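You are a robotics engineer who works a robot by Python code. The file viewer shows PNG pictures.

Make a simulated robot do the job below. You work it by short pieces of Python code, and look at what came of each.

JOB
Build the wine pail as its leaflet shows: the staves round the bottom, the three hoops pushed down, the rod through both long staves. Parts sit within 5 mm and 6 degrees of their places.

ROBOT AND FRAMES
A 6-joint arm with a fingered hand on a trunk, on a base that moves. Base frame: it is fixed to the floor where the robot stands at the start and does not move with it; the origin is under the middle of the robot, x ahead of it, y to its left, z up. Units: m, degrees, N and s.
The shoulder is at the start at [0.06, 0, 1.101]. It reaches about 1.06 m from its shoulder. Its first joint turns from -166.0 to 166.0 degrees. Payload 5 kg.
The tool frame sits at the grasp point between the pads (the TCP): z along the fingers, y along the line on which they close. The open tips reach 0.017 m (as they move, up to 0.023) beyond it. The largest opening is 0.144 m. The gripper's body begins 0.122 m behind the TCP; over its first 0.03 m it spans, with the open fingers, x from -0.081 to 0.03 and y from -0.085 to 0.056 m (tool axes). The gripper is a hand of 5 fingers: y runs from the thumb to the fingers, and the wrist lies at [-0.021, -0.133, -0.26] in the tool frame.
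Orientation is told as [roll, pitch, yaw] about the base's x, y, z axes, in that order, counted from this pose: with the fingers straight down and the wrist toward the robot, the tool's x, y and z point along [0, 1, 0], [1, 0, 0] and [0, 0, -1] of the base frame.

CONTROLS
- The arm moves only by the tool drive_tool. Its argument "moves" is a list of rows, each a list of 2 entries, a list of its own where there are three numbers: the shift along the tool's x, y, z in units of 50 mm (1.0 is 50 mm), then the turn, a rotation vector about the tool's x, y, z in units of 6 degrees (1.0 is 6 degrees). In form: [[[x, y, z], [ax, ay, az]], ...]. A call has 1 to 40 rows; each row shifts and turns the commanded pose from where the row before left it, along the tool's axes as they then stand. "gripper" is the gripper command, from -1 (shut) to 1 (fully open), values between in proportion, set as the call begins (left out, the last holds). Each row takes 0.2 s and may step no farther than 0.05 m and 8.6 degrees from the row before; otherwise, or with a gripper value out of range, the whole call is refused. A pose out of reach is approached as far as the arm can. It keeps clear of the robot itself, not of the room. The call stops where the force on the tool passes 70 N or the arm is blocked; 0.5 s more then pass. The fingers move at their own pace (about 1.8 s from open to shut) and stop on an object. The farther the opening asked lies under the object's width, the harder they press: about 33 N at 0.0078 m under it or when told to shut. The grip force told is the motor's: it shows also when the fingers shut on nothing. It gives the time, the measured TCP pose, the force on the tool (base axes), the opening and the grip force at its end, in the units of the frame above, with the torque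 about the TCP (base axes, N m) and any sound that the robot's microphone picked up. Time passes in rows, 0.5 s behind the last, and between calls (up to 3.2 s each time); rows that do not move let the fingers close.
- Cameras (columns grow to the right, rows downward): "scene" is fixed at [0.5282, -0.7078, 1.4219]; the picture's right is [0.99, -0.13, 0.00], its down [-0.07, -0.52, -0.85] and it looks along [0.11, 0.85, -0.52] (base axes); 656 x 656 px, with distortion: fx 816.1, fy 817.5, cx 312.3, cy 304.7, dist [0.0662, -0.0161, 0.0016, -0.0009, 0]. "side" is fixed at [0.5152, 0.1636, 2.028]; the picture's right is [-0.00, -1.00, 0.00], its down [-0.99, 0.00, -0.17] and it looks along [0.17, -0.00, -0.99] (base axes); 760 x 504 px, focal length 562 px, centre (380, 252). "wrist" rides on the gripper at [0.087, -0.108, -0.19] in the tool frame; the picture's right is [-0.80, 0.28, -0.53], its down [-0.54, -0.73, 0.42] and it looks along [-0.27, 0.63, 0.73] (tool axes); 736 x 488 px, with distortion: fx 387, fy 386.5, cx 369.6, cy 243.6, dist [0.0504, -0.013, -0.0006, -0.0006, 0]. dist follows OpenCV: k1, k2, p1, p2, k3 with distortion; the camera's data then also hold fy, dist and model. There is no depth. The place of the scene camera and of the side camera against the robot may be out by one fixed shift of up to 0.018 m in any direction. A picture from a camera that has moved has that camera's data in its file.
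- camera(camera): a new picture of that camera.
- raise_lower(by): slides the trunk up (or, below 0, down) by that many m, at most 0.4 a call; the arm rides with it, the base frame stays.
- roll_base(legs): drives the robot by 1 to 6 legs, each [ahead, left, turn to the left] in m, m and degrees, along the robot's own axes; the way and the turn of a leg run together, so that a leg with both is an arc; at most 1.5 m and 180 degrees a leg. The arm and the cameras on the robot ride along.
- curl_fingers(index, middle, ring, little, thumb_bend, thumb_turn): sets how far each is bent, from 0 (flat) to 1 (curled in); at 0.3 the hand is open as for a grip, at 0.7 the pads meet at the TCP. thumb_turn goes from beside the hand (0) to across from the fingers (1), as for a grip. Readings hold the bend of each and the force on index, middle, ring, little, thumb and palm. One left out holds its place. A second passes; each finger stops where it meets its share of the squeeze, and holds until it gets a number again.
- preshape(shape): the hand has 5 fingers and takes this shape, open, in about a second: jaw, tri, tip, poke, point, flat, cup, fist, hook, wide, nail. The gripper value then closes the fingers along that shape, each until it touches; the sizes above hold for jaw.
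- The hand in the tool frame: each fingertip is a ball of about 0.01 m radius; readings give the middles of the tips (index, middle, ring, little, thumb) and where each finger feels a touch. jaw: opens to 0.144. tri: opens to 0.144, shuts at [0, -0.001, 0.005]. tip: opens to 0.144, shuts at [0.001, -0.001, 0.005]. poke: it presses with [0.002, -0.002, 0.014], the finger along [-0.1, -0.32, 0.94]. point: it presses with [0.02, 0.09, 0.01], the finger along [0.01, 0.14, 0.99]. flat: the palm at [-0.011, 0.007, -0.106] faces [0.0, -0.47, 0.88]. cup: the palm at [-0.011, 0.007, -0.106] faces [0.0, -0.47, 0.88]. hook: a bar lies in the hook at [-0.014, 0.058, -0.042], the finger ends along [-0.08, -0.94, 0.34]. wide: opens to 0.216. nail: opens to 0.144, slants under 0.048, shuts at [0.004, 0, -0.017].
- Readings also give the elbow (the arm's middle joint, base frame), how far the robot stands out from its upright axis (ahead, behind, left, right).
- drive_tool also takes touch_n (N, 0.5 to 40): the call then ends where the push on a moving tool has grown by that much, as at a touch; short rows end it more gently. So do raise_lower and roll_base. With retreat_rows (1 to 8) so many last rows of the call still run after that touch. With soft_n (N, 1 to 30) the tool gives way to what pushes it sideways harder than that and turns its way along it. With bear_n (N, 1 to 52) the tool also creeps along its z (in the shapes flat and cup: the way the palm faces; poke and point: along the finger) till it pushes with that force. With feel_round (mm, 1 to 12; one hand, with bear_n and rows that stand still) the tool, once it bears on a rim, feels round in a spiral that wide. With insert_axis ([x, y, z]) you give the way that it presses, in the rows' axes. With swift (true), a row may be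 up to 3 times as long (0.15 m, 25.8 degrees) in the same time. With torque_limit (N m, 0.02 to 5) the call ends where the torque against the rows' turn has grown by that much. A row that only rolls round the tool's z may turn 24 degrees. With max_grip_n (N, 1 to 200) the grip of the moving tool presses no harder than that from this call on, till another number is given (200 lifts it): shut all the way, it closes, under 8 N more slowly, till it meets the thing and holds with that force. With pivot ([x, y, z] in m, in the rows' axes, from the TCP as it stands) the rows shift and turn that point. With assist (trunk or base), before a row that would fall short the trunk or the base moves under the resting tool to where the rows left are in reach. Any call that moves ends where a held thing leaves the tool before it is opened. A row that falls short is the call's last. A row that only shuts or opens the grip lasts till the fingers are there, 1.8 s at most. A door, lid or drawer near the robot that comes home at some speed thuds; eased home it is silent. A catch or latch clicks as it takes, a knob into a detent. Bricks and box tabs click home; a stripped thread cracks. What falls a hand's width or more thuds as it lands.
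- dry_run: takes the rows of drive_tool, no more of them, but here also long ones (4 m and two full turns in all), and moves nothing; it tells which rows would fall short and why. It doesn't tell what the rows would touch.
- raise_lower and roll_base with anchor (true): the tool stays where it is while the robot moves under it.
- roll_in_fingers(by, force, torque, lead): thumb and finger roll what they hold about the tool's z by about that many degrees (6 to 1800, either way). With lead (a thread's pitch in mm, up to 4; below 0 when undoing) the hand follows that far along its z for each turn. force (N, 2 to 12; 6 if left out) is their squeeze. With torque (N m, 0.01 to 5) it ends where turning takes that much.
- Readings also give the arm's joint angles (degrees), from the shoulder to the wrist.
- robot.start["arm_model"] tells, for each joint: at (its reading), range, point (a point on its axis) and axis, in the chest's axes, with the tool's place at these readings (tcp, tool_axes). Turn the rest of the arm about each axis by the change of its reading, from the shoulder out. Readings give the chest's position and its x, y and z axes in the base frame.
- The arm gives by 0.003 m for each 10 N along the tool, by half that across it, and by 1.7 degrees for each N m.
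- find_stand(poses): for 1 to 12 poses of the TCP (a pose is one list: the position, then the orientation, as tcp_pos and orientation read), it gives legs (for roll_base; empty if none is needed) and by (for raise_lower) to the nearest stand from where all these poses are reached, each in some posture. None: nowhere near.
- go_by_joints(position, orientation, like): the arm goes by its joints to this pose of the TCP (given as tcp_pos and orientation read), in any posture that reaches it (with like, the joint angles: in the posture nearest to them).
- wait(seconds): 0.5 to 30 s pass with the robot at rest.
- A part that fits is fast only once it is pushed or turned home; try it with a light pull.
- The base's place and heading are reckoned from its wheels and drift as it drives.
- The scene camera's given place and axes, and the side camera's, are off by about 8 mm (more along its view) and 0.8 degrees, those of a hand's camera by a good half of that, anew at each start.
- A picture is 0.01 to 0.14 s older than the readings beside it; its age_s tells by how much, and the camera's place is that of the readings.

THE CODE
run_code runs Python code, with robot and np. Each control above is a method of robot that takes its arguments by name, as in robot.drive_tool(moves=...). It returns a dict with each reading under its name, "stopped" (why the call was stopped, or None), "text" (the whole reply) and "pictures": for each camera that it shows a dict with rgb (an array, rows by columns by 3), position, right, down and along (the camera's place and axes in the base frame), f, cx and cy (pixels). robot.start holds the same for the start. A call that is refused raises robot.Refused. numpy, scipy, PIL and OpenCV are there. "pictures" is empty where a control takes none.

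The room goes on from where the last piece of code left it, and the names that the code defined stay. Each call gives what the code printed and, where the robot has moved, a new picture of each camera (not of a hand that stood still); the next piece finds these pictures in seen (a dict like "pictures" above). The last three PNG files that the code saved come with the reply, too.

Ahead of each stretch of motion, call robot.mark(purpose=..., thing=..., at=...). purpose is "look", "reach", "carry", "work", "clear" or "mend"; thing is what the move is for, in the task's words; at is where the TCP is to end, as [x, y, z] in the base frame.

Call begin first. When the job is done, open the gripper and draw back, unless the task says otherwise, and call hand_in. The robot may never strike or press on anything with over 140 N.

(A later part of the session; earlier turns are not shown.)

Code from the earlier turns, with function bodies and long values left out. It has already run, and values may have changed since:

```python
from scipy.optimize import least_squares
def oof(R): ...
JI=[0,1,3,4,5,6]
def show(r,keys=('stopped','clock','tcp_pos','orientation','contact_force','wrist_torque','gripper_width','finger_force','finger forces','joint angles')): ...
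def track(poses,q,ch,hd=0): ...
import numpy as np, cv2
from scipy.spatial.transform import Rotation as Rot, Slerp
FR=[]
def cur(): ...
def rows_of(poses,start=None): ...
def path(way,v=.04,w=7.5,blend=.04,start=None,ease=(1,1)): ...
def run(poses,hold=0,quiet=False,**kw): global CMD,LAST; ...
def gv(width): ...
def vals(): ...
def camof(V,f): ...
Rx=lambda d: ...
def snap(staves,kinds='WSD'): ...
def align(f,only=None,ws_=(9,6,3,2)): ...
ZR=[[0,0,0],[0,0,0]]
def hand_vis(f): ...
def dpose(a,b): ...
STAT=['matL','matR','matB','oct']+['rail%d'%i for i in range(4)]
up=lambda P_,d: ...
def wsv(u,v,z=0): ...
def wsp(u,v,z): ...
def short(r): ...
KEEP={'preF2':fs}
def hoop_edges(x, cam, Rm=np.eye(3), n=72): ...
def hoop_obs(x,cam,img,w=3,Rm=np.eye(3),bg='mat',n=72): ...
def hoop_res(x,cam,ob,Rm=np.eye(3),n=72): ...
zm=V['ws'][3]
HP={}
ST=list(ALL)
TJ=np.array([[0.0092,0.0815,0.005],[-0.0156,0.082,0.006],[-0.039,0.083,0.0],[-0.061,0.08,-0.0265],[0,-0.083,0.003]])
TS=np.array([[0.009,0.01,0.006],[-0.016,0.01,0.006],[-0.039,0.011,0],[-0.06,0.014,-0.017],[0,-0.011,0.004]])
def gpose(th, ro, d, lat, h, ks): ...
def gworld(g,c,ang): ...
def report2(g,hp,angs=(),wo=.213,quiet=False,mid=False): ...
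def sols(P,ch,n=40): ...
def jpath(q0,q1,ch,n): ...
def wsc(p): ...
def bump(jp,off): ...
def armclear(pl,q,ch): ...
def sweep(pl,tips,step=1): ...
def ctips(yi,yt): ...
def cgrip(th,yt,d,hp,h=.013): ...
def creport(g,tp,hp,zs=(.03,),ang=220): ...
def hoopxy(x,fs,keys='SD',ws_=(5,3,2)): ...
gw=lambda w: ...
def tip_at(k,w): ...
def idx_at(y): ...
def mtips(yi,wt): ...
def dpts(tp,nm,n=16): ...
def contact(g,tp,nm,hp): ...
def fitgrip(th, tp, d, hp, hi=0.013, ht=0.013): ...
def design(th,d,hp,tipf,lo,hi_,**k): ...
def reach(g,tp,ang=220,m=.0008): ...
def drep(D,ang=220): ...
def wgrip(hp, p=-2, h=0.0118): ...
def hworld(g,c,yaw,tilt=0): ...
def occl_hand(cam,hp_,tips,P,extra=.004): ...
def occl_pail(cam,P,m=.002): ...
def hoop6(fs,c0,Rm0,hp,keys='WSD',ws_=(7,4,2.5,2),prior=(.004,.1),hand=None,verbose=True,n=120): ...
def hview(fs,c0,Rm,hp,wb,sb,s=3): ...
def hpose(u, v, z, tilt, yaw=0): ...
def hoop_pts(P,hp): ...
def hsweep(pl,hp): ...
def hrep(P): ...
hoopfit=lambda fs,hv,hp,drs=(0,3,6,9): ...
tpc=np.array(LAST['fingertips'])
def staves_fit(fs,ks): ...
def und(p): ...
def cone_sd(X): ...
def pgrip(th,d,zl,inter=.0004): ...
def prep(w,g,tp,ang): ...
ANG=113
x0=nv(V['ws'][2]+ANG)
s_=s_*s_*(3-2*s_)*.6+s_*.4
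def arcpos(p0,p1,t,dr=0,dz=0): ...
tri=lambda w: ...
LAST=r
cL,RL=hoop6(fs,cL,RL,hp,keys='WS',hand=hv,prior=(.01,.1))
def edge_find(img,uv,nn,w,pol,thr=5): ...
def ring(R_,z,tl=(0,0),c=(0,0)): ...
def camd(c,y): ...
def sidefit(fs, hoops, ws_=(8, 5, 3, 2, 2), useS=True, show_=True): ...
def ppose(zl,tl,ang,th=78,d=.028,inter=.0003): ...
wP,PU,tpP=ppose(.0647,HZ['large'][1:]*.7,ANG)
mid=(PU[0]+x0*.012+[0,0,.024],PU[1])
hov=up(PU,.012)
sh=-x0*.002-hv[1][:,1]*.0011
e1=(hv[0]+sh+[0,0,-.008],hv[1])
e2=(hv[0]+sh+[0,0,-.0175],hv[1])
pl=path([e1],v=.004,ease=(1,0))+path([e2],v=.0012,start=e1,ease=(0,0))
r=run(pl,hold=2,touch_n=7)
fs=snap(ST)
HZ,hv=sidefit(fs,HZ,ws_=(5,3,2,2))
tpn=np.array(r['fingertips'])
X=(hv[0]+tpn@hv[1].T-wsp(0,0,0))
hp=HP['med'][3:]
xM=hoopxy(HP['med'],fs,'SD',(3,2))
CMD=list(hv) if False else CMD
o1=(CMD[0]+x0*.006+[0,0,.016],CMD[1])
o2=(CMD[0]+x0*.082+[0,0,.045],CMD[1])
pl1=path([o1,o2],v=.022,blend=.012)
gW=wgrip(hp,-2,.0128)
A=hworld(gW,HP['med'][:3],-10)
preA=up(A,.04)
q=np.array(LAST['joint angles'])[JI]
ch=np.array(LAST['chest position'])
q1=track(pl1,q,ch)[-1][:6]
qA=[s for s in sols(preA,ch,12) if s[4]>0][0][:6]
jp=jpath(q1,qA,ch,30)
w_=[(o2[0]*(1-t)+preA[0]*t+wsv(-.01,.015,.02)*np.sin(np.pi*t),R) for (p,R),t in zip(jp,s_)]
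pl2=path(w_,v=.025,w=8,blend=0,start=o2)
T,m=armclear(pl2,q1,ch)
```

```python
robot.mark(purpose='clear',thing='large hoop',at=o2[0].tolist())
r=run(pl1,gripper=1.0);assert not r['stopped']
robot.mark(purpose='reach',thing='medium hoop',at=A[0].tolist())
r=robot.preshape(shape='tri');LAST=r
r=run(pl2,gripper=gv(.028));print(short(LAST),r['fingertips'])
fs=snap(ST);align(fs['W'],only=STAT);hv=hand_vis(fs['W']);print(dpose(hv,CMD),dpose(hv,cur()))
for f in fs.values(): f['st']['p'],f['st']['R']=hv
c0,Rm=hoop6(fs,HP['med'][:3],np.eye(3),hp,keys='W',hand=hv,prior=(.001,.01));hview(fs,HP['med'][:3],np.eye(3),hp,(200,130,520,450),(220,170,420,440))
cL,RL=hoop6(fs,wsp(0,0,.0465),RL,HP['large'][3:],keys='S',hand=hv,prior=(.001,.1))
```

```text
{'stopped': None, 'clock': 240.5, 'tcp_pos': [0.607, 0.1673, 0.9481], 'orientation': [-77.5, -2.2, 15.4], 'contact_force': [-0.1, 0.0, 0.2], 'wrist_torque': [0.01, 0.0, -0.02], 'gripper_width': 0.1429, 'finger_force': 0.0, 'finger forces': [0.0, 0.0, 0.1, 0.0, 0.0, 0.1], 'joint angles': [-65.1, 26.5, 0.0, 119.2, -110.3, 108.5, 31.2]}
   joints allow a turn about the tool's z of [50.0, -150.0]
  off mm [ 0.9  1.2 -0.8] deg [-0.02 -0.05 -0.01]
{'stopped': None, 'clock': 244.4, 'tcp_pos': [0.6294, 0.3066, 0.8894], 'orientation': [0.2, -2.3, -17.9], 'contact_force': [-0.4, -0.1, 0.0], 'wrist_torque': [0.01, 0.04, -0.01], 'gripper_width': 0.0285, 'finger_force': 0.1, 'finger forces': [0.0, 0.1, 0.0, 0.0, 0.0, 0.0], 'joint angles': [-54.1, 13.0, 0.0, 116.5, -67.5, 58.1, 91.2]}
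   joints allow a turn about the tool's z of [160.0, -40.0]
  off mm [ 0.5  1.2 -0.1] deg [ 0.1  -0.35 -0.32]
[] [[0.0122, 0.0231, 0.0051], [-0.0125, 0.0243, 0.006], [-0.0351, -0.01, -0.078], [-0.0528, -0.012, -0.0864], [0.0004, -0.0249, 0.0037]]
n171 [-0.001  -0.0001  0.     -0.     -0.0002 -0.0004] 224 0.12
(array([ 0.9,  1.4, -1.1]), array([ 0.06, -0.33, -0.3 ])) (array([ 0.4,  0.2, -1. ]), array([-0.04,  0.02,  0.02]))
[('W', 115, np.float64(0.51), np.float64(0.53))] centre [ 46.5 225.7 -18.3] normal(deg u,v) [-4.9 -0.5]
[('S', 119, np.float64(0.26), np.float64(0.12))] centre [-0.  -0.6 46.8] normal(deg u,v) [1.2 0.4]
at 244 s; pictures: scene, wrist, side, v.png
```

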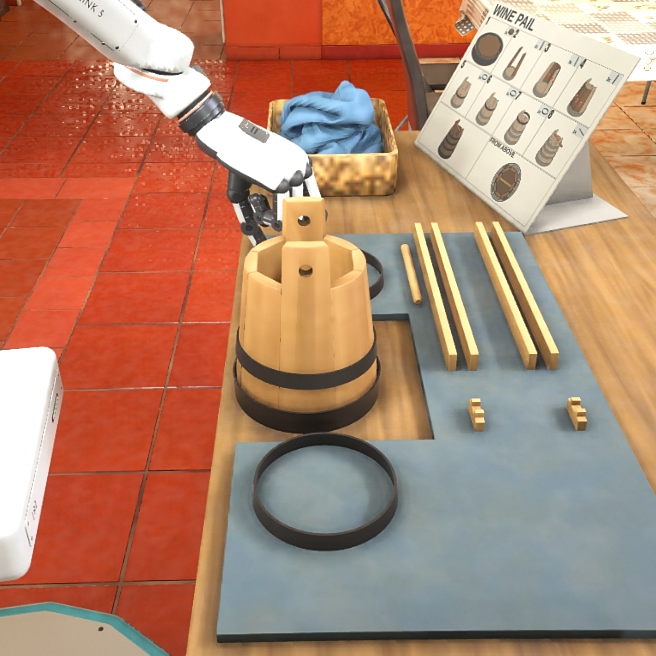

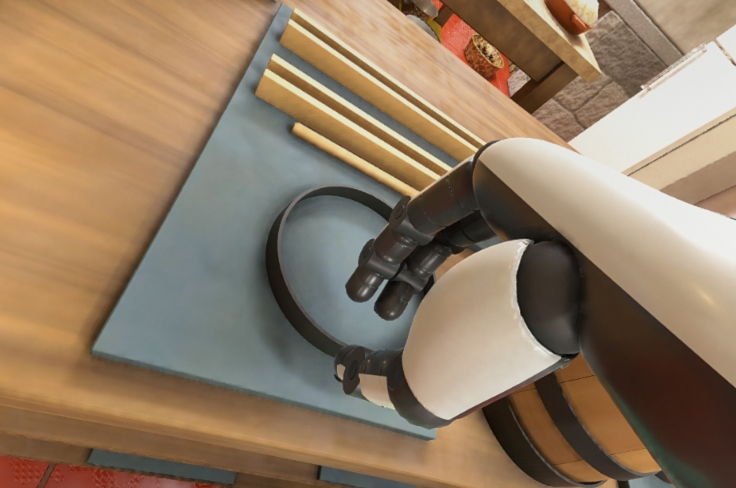

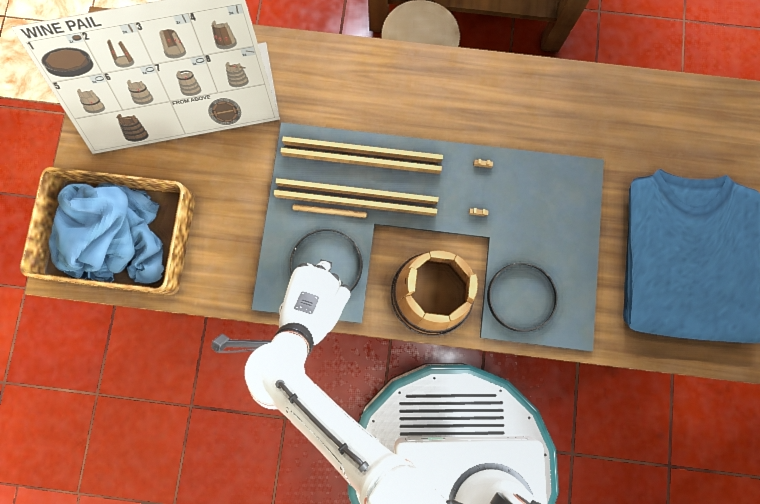

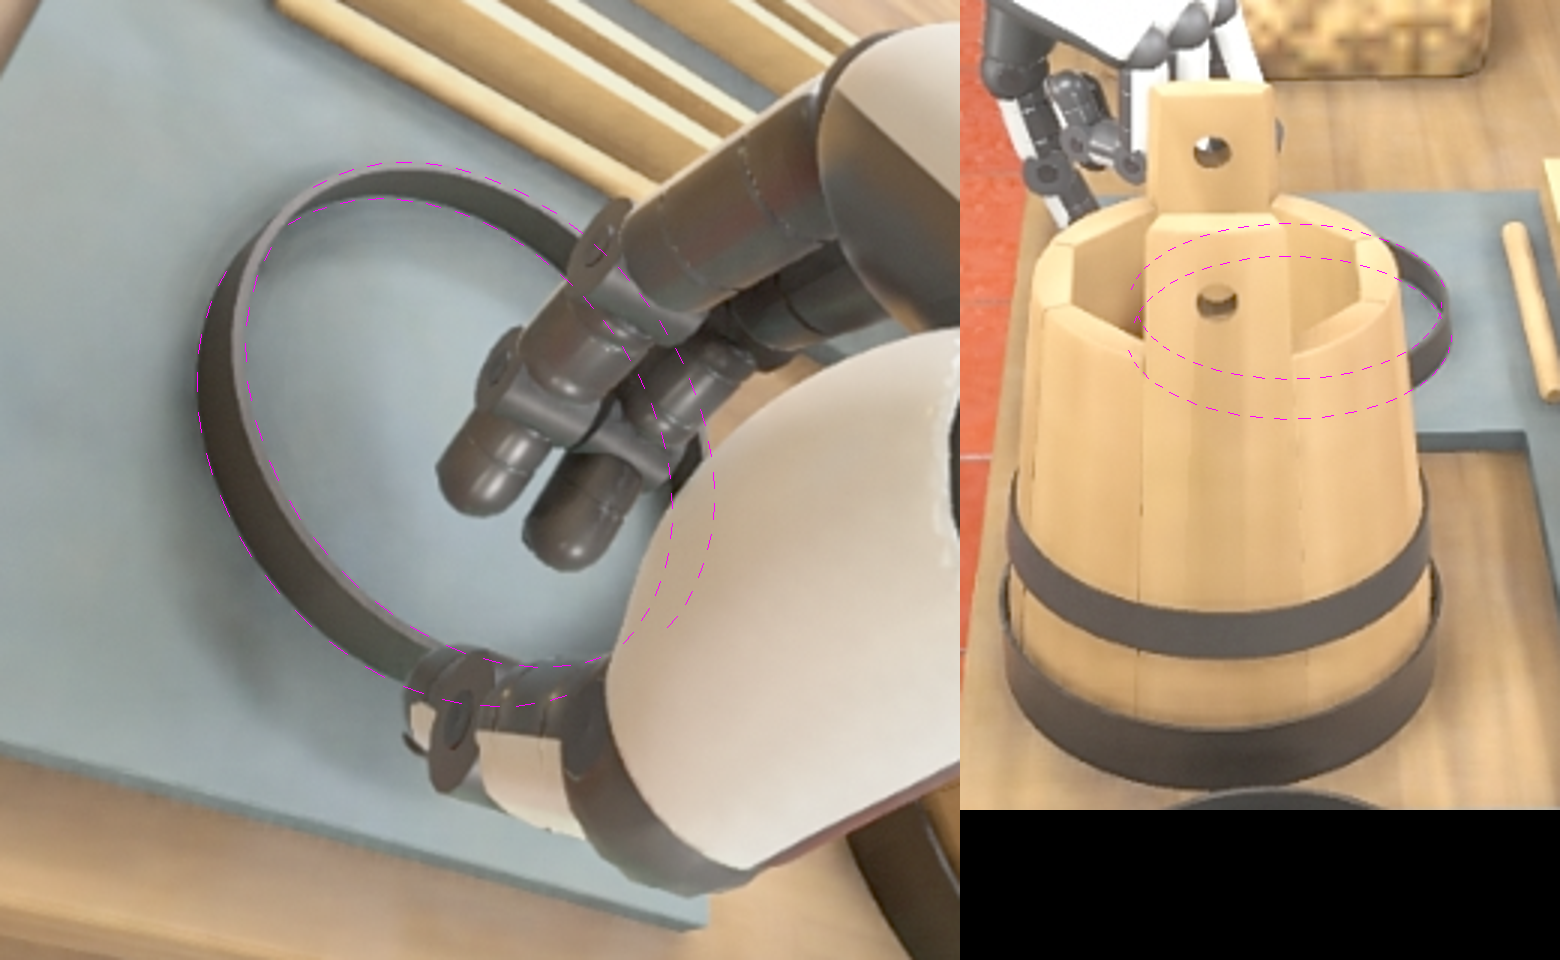

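```python
CMD=list(hv);A=(A[0]+A[1][:,1]*.002,A[1])
e1=up(A,.004)
r=run(path([e1],v=.016,ease=(1,1)),quiet=True)
r=run(path([up(A,-.0005)],v=.002,ease=(0,1)),touch_n=3)
print([wsc(cur()[0]+cur()[1]@t).round(4) for t in r['fingertips']])
r=robot.drive_tool(moves=[ZR,ZR,ZR],gripper=-1,max_grip_n=33);LAST=r;show(r);print(r['fingertips'])
fs=snap(ST);align(fs['W'],only=STAT);hv=hand_vis(fs['W']);print(dpose(hv,CMD))
for f in fs.values(): f['st']['p'],f['st']['R']=hv
c0,Rm=hoop6(fs,HP['med'][:3],np.eye(3),hp,keys='WD',hand=hv,prior=(.002,.02));hview(fs,c0,Rm,hp,(230,130,480,400),(220,170,420,440))
INH=(hv[1].T@(c0-hv[0]),hv[1].T@Rm);print(INH[0],INH[1][:,2])
```

```text
{'stopped': "stopped in row 4: the force on the tool changed by as much as was asked; the commanded pose now lies on the row's line, as far along as the tool got", 'clock': 247.1, 'tcp_pos': [0.6312, 0.304, 0.8518], 'orientation': [-0.2, -1.9, -17.5], 'contact_force': [0.3, -0.1, 0.3], 'wrist_torque': [0.01, 0.03, 0.01], 'gripper_width': 0.0284, 'finger_force': 0.0, 'finger forces': [0.0, 0.0, 0.0, 0.0, 0.1, 0.0], 'joint angles': [-53.7, 16.7, 0.0, 117.8, -69.6, 54.1, 96.8]}
   joints allow a turn about the tool's z of [160.0, -50.0]
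   stopped in row 4 the force on the tool changed by as much as was asked; the commanded pose now lies on the row's line, as far along as the tool got
  off mm [ 0.4 -0.8  2.7] deg [-0.16  0.16  0.06]
[array([-0.0118,  0.249 ,  0.0155]), array([-0.0148,  0.2245,  0.0147]), array([-0.0552,  0.2089,  0.0976]), array([-0.0605,  0.1919,  0.106 ]), array([-0.0611,  0.2457,  0.0154])]
{'stopped': None, 'clock': 249.8, 'tcp_pos': [0.6312, 0.304, 0.8516], 'orientation': [-0.2, -1.9, -17.5], 'contact_force': [-0.6, 0.0, 0.8], 'wrist_torque': [0.01, 0.04, 0.01], 'gripper_width': 0.0, 'finger_force': 23.3, 'finger forces': [8.6, 10.7, 0.1, 0.1, 20.0, 0.0], 'joint angles': [-53.7, 16.8, 0.0, 117.8, -69.6, 54.1, 96.8]}
   mean force [-0.02, 0.05, 0.06]
   touch [[0.0138, 0.0009, 0.0038], [-0.0125, -0.0013, 0.0036], None, None, [0.0008, -0.0026, 0.0054]]
   joints allow a turn about the tool's z of [160.0, -40.0]
[[0.012, 0.008, 0.0051], [-0.0111, 0.0064, 0.0047], [-0.035, -0.0064, -0.0917], [-0.0519, -0.0072, -0.1003], [0.0007, -0.0115, 0.0027]]
n174 [-0.0007 -0.0014  0.0021  0.     -0.0013 -0.    ] 218 0.12
(array([ 0.1,  0.8, -2.3]), array([-0.03, -0.09,  0.01]))
[('W', 81, np.float64(0.44), np.float64(0.35)), ('D', 27, np.float64(0.74), np.float64(1.45))] centre [ 49.9 221.2 -18.6] normal(deg u,v) [-3.8  0.9]
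[-0.0053  0.0876  0.0393] [ 0.0007 -0.034  -0.9994]
at 250 s; pictures: scene, wrist, side, v.png
```

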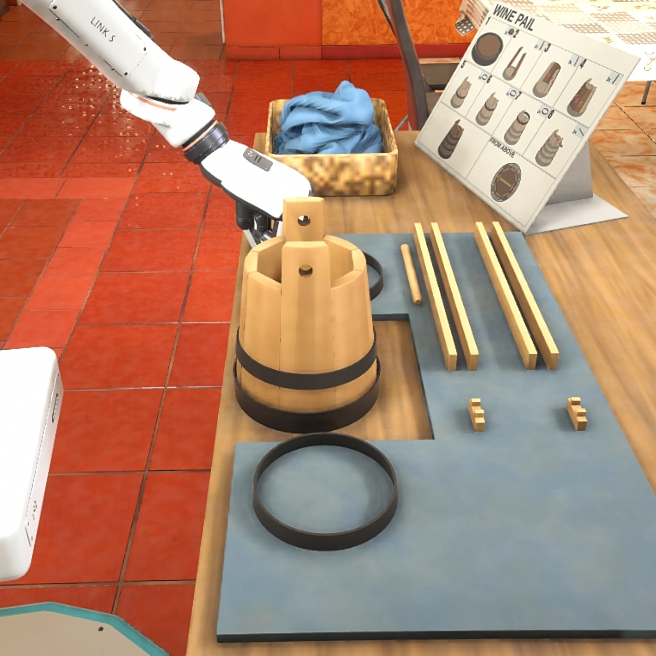

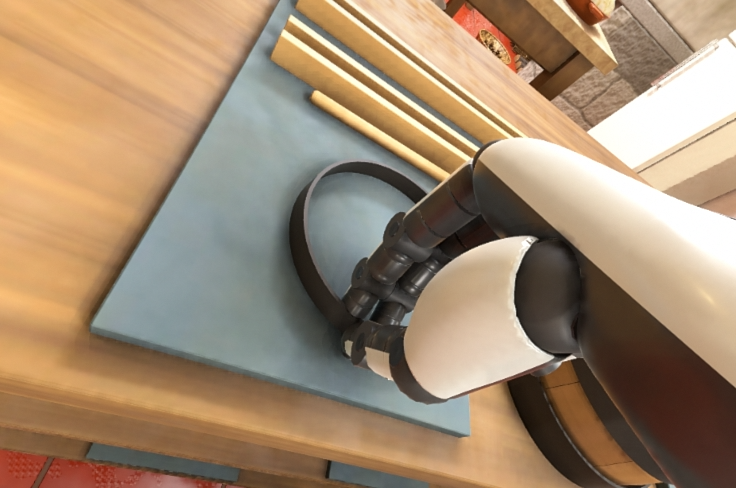

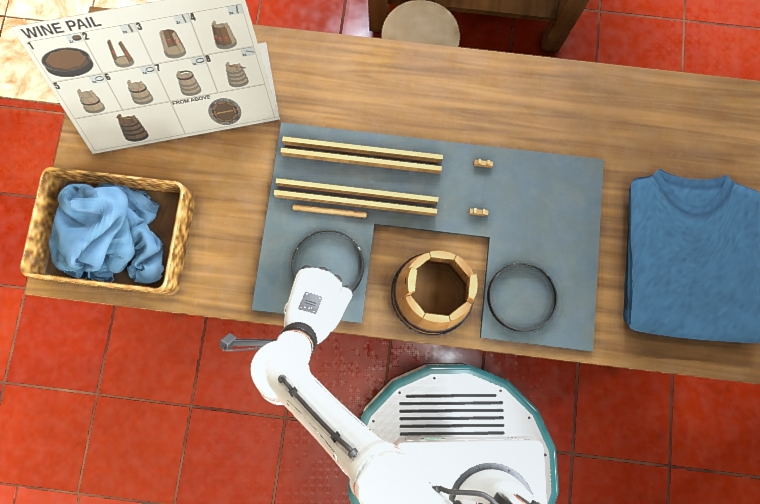

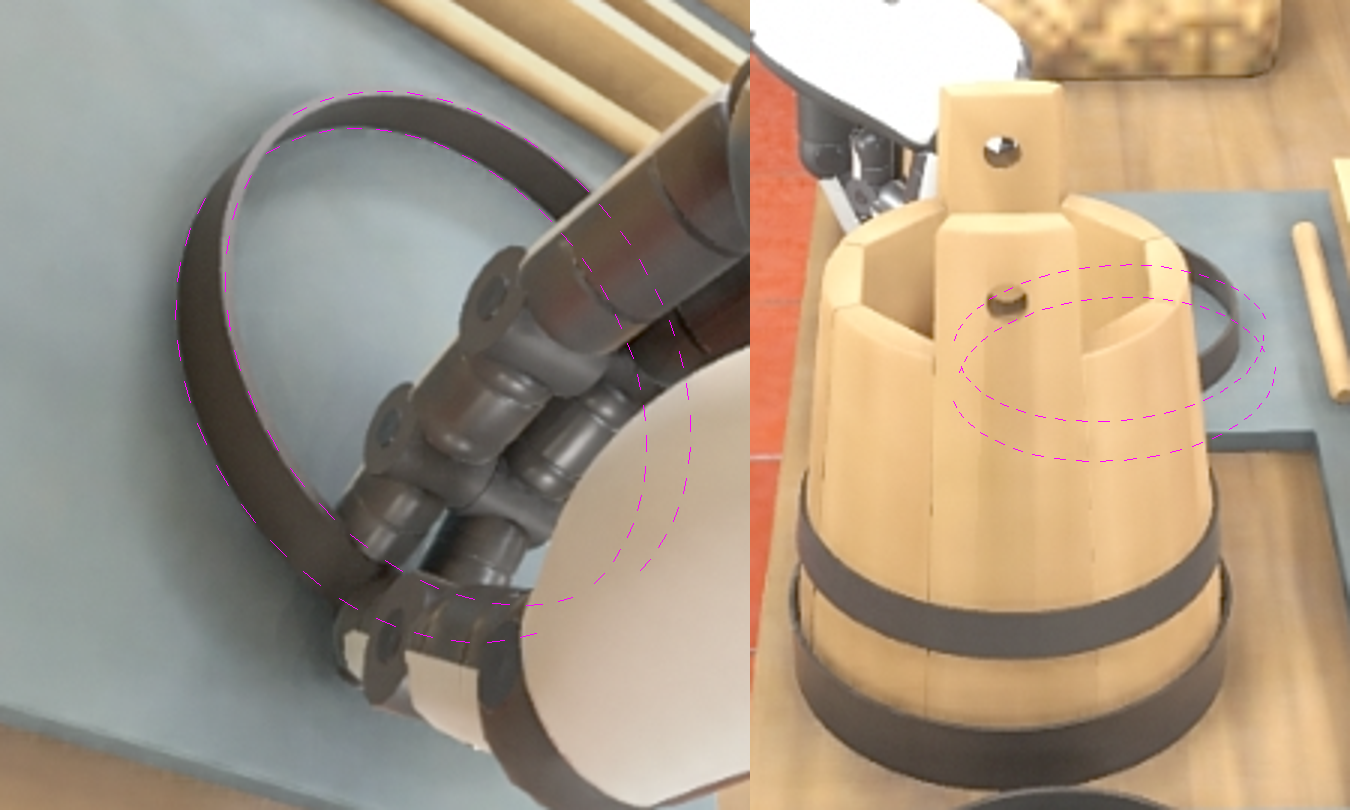

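```python
def secfit(frs,x):
    x=x.copy();xy=[x[:2].copy() for f in frs]
    for w in (6,3,2):
        OB=[]
        for f,p in zip(frs,xy):
            c=camof(vals(),f);xx=np.r_[p,x[2:]];o=hoop_obs(xx,c,f['cam']['rgb'],w,np.eye(3),None,120);E=np.array([e[0] for e in hoop_edges(xx,c,np.eye(3),120)]);P=E[o[:,0].astype(int),o[:,1].astype(int)]
            OB.append((c,o[~occl_hand(c,(f['st']['p'],f['st']['R']),np.array(f['st']['tips']),P)]))
        def rs(y): return np.concatenate([hoop_res(np.r_[y[3+2*i:5+2*i],zm,y[0],y[1],y[2],y[2]*.117],c,o,np.eye(3),120)-.1 for i,(c,o) in enumerate(OB)])
        s=least_squares(rs,np.r_[x[3:6],np.concatenate(xy)],loss='cauchy',f_scale=.3,x_scale=.001);y=s.x;x[3:]=[y[0],y[1],y[2],y[2]*.117];xy=[y[3+2*i:5+2*i] for i in range(len(frs))]
    print((x[3:]*1e3).round(2),[wsc(np.r_[p,zm]).round(4) for p in xy],np.median(np.abs(s.fun)).round(2));return x,xy
Wf=[f for f in FR if f['kind']=='W']
x,xy=secfit([Wf[-2],Wf[-1]],HP['med']);secfit([KEEP['hovF2']['W'],KEEP['seatF2']['W'],KEEP['Ldrop']['W']],HP['med'])
HP['med'][3:]=x[3:];hp=HP['med'][3:];c0=np.r_[xy[-1],zm];Rm=np.eye(3);hview(fs,c0,Rm,hp,(230,130,480,400),(220,170,420,440))
INH=(hv[1].T@(c0-hv[0]),hv[1].T@Rm);print(INH[0],INH[1][:,2])
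```

```text
[73.86  0.48 17.41  2.04] [array([0.0333, 0.231 , 0.    ]), array([0.0326, 0.2274, 0.    ])] 0.29
[72.93 -1.32 20.23  2.37] [array([0.0321, 0.228 , 0.    ]), array([0.0321, 0.2282, 0.    ]), array([0.0321, 0.2279, 0.    ])] 0.18
[-0.0022  0.0701  0.02  ] [-0.0035  0.0348 -0.9994]
at 250 s; pictures: v.png
```

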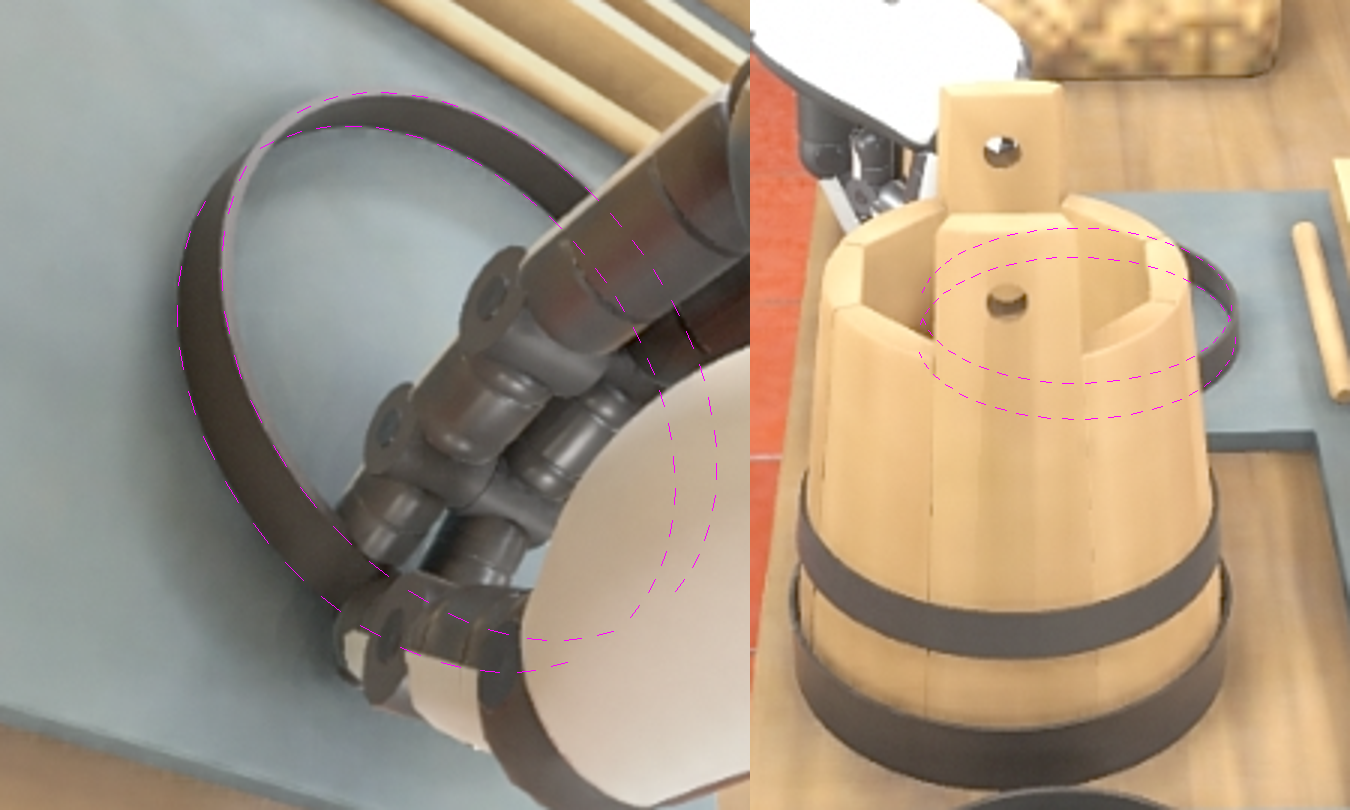

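```python
HP['med'][3:]=[.0752,.0025,.0175,.002];hp=HP['med'][3:];HP['small'][3:]=[.0702,.0025,.0175,.002]
r=robot.drive_tool(moves=[ZR]);LAST=r;print(r['finger_force'],r['finger forces']);CMD=list(hv)
def drooped(I,dr): Q=Rx(dr);pv=np.array([0,-.002,.005]);return (pv+Q@(I[0]-pv),Q@I[1])
INH0=INH;INH=drooped(INH0,6.5)
way=[up(CMD,.05),hpose(.028,.205,.17,4,-10),hpose(.015,.12,.248,3,-8),hpose(0,.015,.248,3,-6),hpose(0,.002,.229,3,-5)]
pl=path(way,v=.036,w=5,blend=.03);q=np.array(LAST['joint angles'])[JI];T,m=armclear(pl,q,ch);print(len(pl),m,T[:,2].max());print([float(x) for x in hsweep(pl,hp)]);print(sweep(pl,tpc))
tx=robot.dry_run(moves=rows_of(pl))['text'];assert 'every row is in reach' in tx and r['finger_force']>22
robot.mark(purpose='carry',thing='medium hoop',at=hpose(-.005,0,.156,6,-5)[0].tolist())
r=run(pl);print(short(LAST))
fs=snap(ST);align(fs['W'],only=STAT);hv=hand_vis(fs['W']);print(dpose(hv,CMD))
c0,Rm=hoopfit(fs,hv,hp,(-3,0,3,6));hview(fs,c0,Rm,hp,(170,120,480,420),(220,130,420,340))
```

```text
22.9 [8.5, 10.7, 0.1, 0.1, 19.9, 0.0]
14 162 134.25115907038216
[72.3, 70.3, 70.2, 68.3, 66.3, 62.7, 41.4, 19.8, 29.5, 42.6, 51.8, 37.8, 29.7, 21.6]
[(90, 16), (93, 42), (94, 76), (92, 110), (91, 144), (95, 177), (90, 201), (90, 223), (81, 246), (66, 254), (56, 254), (56, 254), (56, 246), (52, 235)]
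{'stopped': None, 'clock': 253.8, 'tcp_pos': [0.5677, 0.0773, 1.0832], 'orientation': [-0.1, -5.4, -12.6], 'contact_force': [-0.5, 0.6, -1.5], 'wrist_torque': [0.01, 0.08, -0.01], 'gripper_width': 0.0, 'finger_force': 33.0, 'finger forces': [17.0, 15.6, 0.0, 0.0, 30.1, 0.0], 'joint angles': [-34.9, -35.6, 0.0, 133.8, -54.9, 66.2, 43.4]}
   touch [[0.0131, 0.0017, 0.0034], [-0.015, 0.0002, 0.0036], None, None, [0.0003, -0.0031, 0.0052]]
   joints allow a turn about the tool's z of [190.0, 0.0]
  off mm [-0.3 -2.4  0.9] deg [ 0.12  0.07 -0.02]
[]
n177 [-0.0008  0.001   0.0017 -0.0023  0.0003 -0.0002] 344 0.1
(array([ 0.3, -1.6,  0.5]), array([ 0.02,  0.09, -0.09]))
[('W', 70, np.float64(0.41), np.float64(0.23)), ('S', 172, np.float64(0.02), np.float64(0.3)), ('D', 124, np.float64(0.39), np.float64(0.37))] centre [  1.7  -2.2 228.8] normal(deg u,v) [ 3.7 -1.1]
at 254 s; pictures: scene, wrist, side, v.png
```

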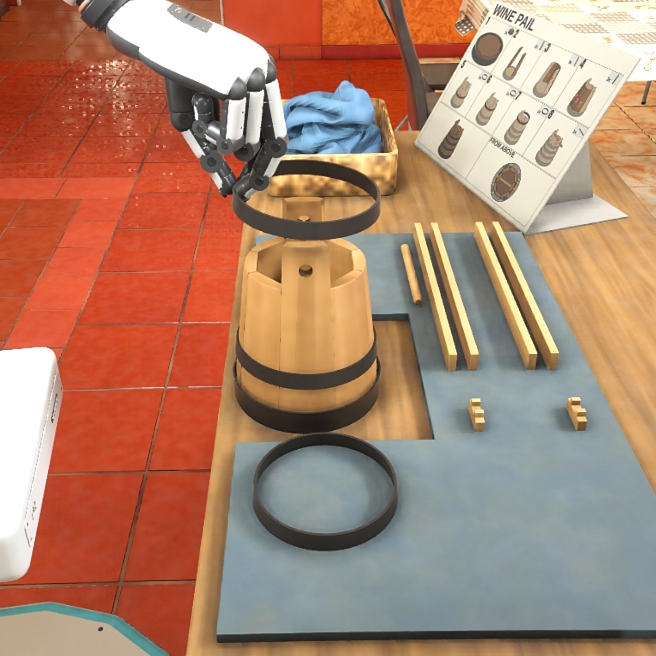

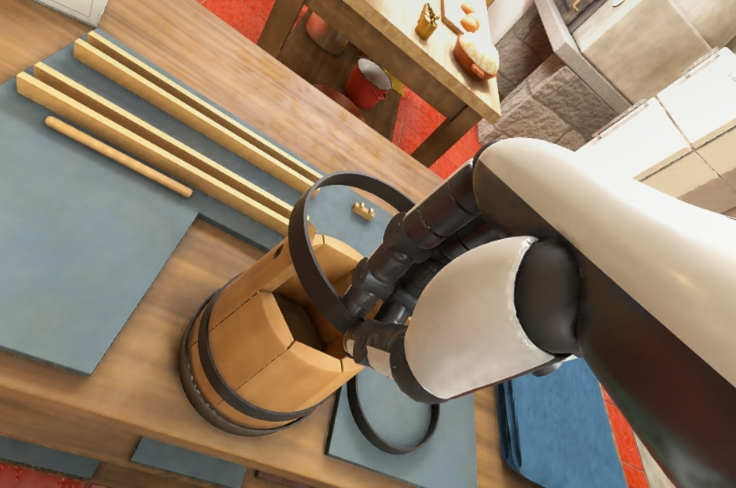

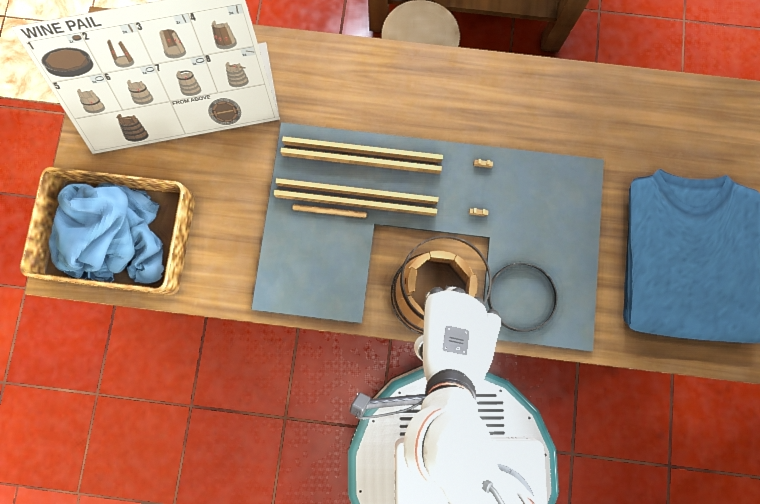

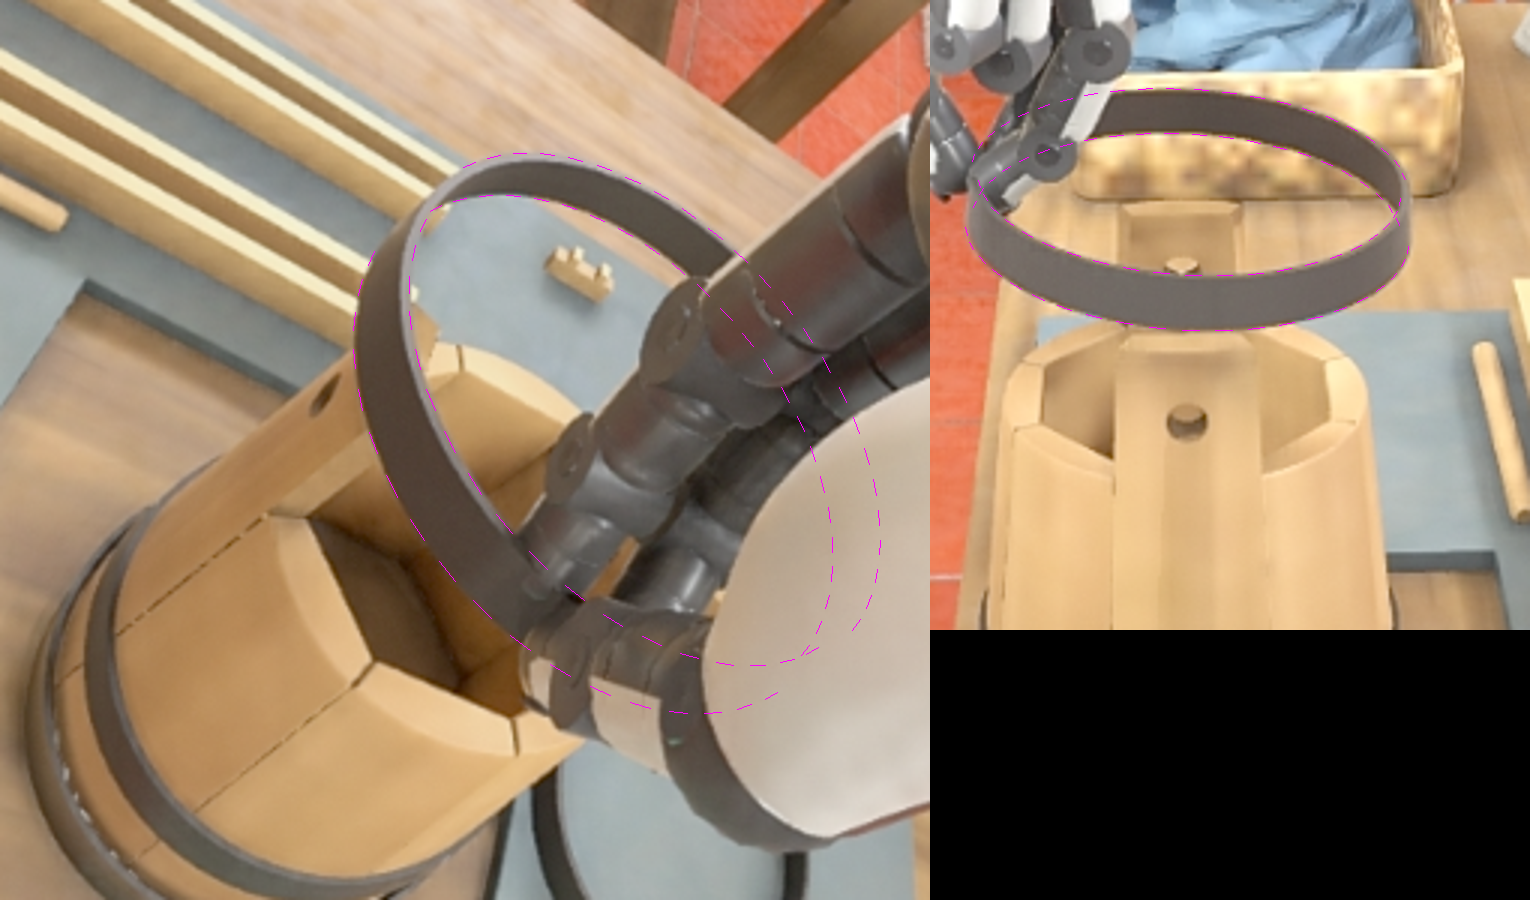

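```python
INH0=(hv[1].T@(c0-hv[0]),hv[1].T@Rm);INH=drooped(INH0,1.8);CMD=list(hv);tpc=np.array(LAST['fingertips'])
REL=hpose(-.0052,.0012,.1585,4.2,-5);mid=hpose(-.001,.001,.176,4,-5)
pl=path([mid],v=.016,ease=(1,0))+path([REL],v=.005,start=mid,ease=(0,1));print([float(x) for x in hsweep(pl,hp)],sweep(pl[-2:],tpc),sweep([REL],tri(.018)),oof(REL[1]))
r=run(pl[:4],quiet=True) if False else None
r=run(pl,touch_n=4);print(short(LAST))
fs=snap(ST);align(fs['W'],only=STAT);hv=hand_vis(fs['W']);print(dpose(hv,CMD))
c0,Rm=hoopfit(fs,hv,hp,(-2,0,2,4));hview(fs,c0,Rm,hp,(170,120,480,420),(220,160,420,360));INH=(hv[1].T@(c0-hv[0]),hv[1].T@Rm);print(hsweep([hv],hp),sweep([hv],tpc),sweep([hv],tri(.018)))
```

```text
[17.3, 13.5, 12.4, 10.2, 7.9, 7.0, 5.0, 3.2, 2.2, 1.6] [(9, 169), (7, 167)] [(7, 164)] [ -0.9375  -6.7373 -12.5703]
{'stopped': None, 'clock': 257.4, 'tcp_pos': [0.5616, 0.0843, 1.0147], 'orientation': [-0.8, -6.7, -12.4], 'contact_force': [-0.1, 0.1, -1.2], 'wrist_torque': [0.0, 0.08, -0.03], 'gripper_width': 0.0, 'finger_force': 33.0, 'finger forces': [16.9, 15.2, 0.1, 0.1, 30.2, 0.1], 'joint angles': [-38.4, -34.5, 0.0, 143.4, -60.6, 58.6, 58.1]}
   touch [[0.0131, 0.002, 0.0029], [-0.0149, 0.0002, 0.0047], None, None, [0.0001, -0.0024, 0.0044]]
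   joints allow a turn about the tool's z of [180.0, -10.0]
  off mm [-0.4  1.6  1.6] deg [0.14 0.01 0.19]
[]
n180 [ 0.0008 -0.0005  0.0003 -0.      0.001   0.0001] 338 0.13
(array([-0.5,  1.2,  0.9]), array([ 0.14, -0.04,  0.31]))
[('W', 71, np.float64(0.27), np.float64(0.29)), ('S', 151, np.float64(-0.0), np.float64(0.26)), ('D', 102, np.float64(0.31), np.float64(0.31))] centre [ -5.2   3.  161.6] normal(deg u,v) [ 2.2 -0.4]
[np.float64(1.8)] [(8, 168)] [(8, 165)]
at 257 s; pictures: scene, wrist, side, v.png
```

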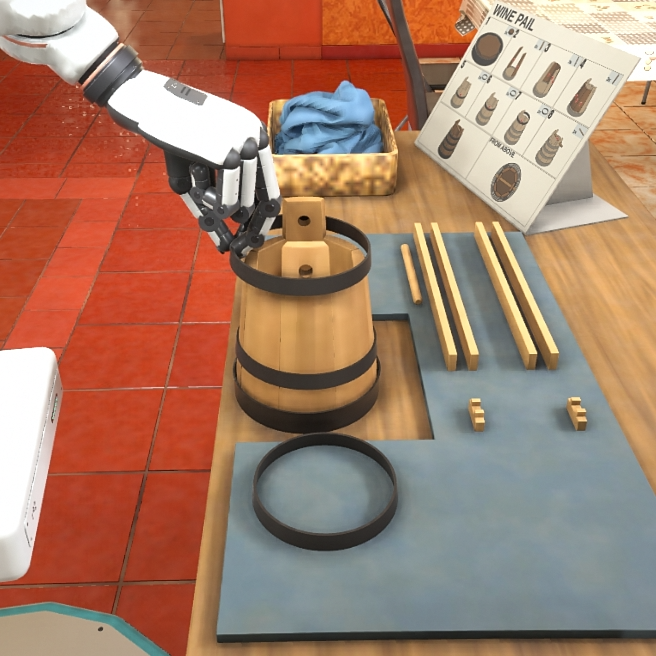

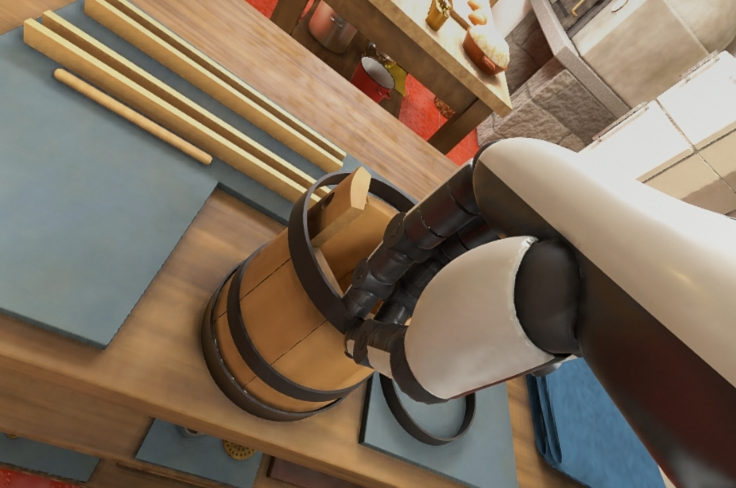

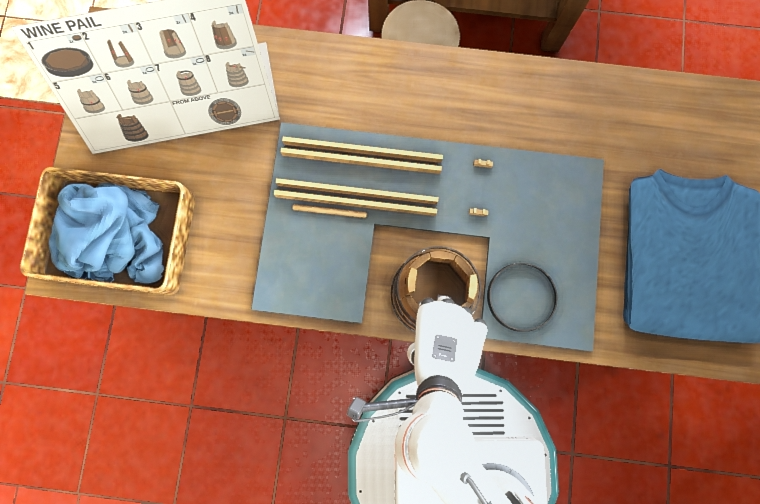

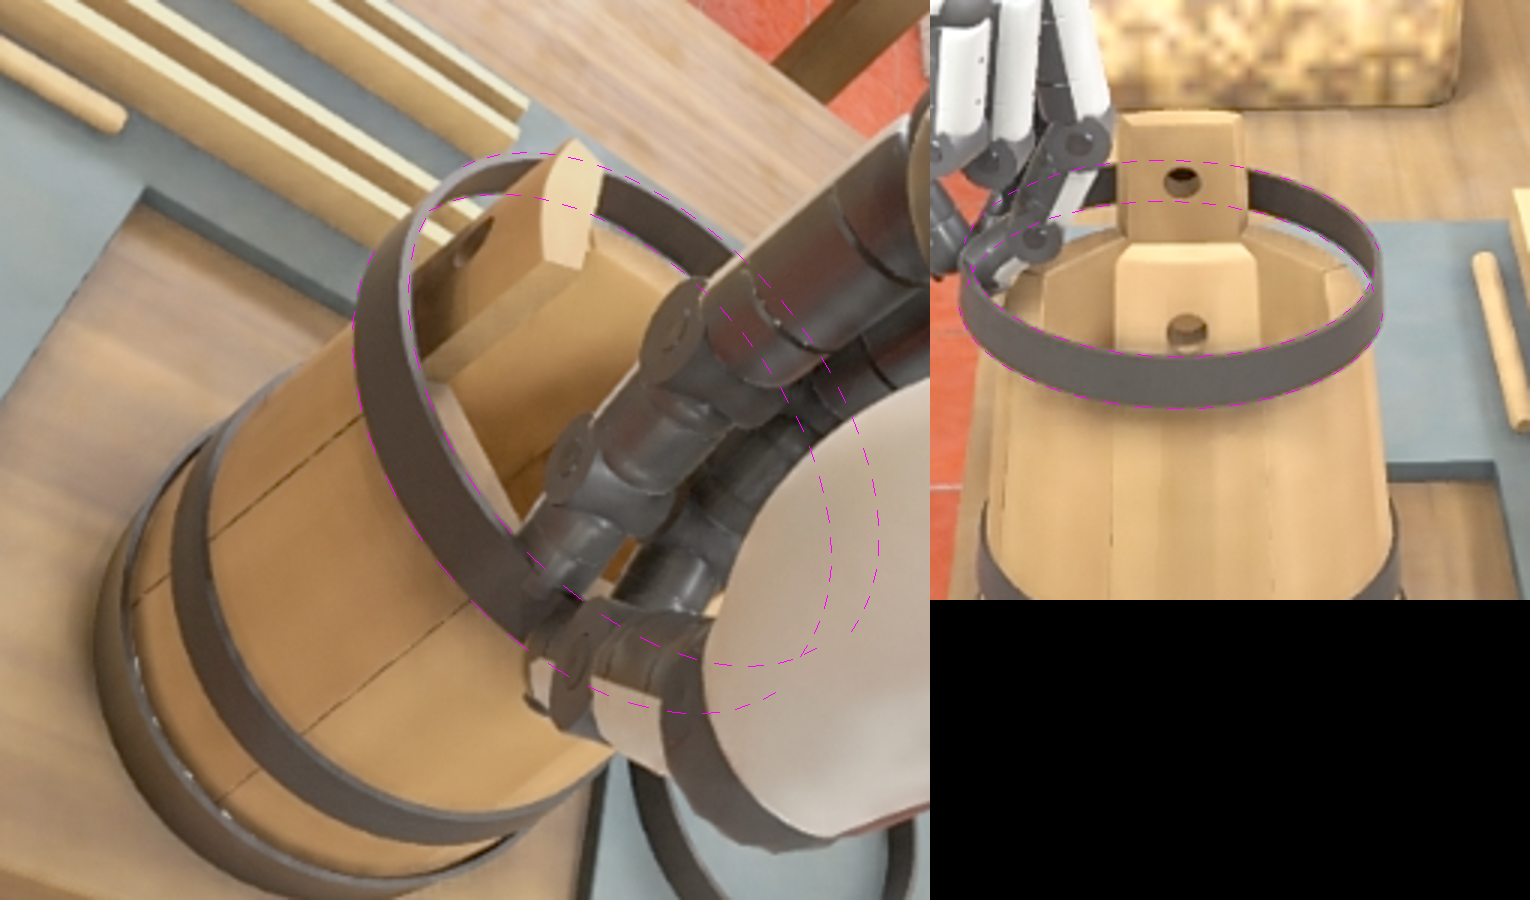

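```python
CMD=list(hv);REL=hpose(-.0056,.0003,.1583,4.0,-5);print(hsweep([REL],hp),sweep([REL],tri(.018)),dpose(REL,hv))
r=run(path([REL],v=.003,w=1.2,ease=(0,0)),touch_n=4)
robot.mark(purpose='clear',thing='medium hoop',at=CMD[0].tolist())
r=robot.drive_tool(moves=[ZR],gripper=gv(.018));LAST=r;show(r)
fs=snap(ST);align(fs['W'],only=STAT);hv=hand_vis(fs['W'])
for f in fs.values(): f['st']['p'],f['st']['R']=hv
cM,RM=hoop6(fs,wsp(0,0,.09),np.eye(3),hp,keys='WS',hand=hv,prior=(.005,.1));cL,RL=hoop6(fs,wsp(0,0,.0465),RL,HP['large'][3:],keys='WS',hand=hv,prior=(.002,.1));hview(fs,cM,RM,hp,(190,170,400,420),(220,180,400,440),4)
```

```text
[np.float64(1.3)] [(7, 165)] (array([ 0. , -2.2, -1.1]), array([ 0.12,  1.79, -0.32]))
{'stopped': None, 'clock': 258.1, 'tcp_pos': [0.561, 0.0822, 1.0132], 'orientation': [-0.9, -5.3, -12.9], 'contact_force': [-1.0, 0.6, -1.2], 'wrist_torque': [0.03, 0.09, -0.02], 'gripper_width': 0.0, 'finger_force': 33.2, 'finger forces': [16.5, 15.2, 0.0, 0.0, 30.0, 0.0], 'joint angles': [-37.2, -33.8, 0.0, 142.5, -58.4, 58.8, 55.9]}
   touch [[0.0128, 0.0017, 0.0031], [-0.0151, 0.0001, 0.0039], None, None, [-0.0004, -0.0024, 0.0048]]
   joints allow a turn about the tool's z of [190.0, -10.0]
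  off mm [-0.5  0.6  0.3] deg [ 0.08 -0.35 -0.32]
{'stopped': None, 'clock': 259.6, 'tcp_pos': [0.562, 0.0809, 1.014], 'orientation': [-1.0, -5.3, -12.8], 'contact_force': [0.3, -0.2, -0.3], 'wrist_torque': [0.01, 0.01, 0.01], 'gripper_width': 0.0187, 'finger_force': 0.0, 'finger forces': [0.1, 0.0, 0.1, 0.0, 0.0, 0.0], 'joint angles': [-36.9, -33.7, 0.0, 142.5, -58.4, 58.7, 55.7]}
   mean force [0.2, -0.03, -0.69]
   joints allow a turn about the tool's z of [190.0, -10.0]
n183 [-0.     -0.0008  0.0007  0.0009  0.0023  0.0009] 338 0.11
[('W', 71, np.float64(-0.05), np.float64(0.25)), ('S', 119, np.float64(-0.1), np.float64(0.32))] centre [-0.8 -0.  88.4] normal(deg u,v) [ 1.2 -0.1]
[('W', 87, np.float64(0.3), np.float64(0.17)), ('S', 119, np.float64(0.27), np.float64(0.12))] centre [-0.2 -0.4 46.1] normal(deg u,v) [1.1 0.8]
at 260 s; pictures: scene, wrist, side, v.png
```

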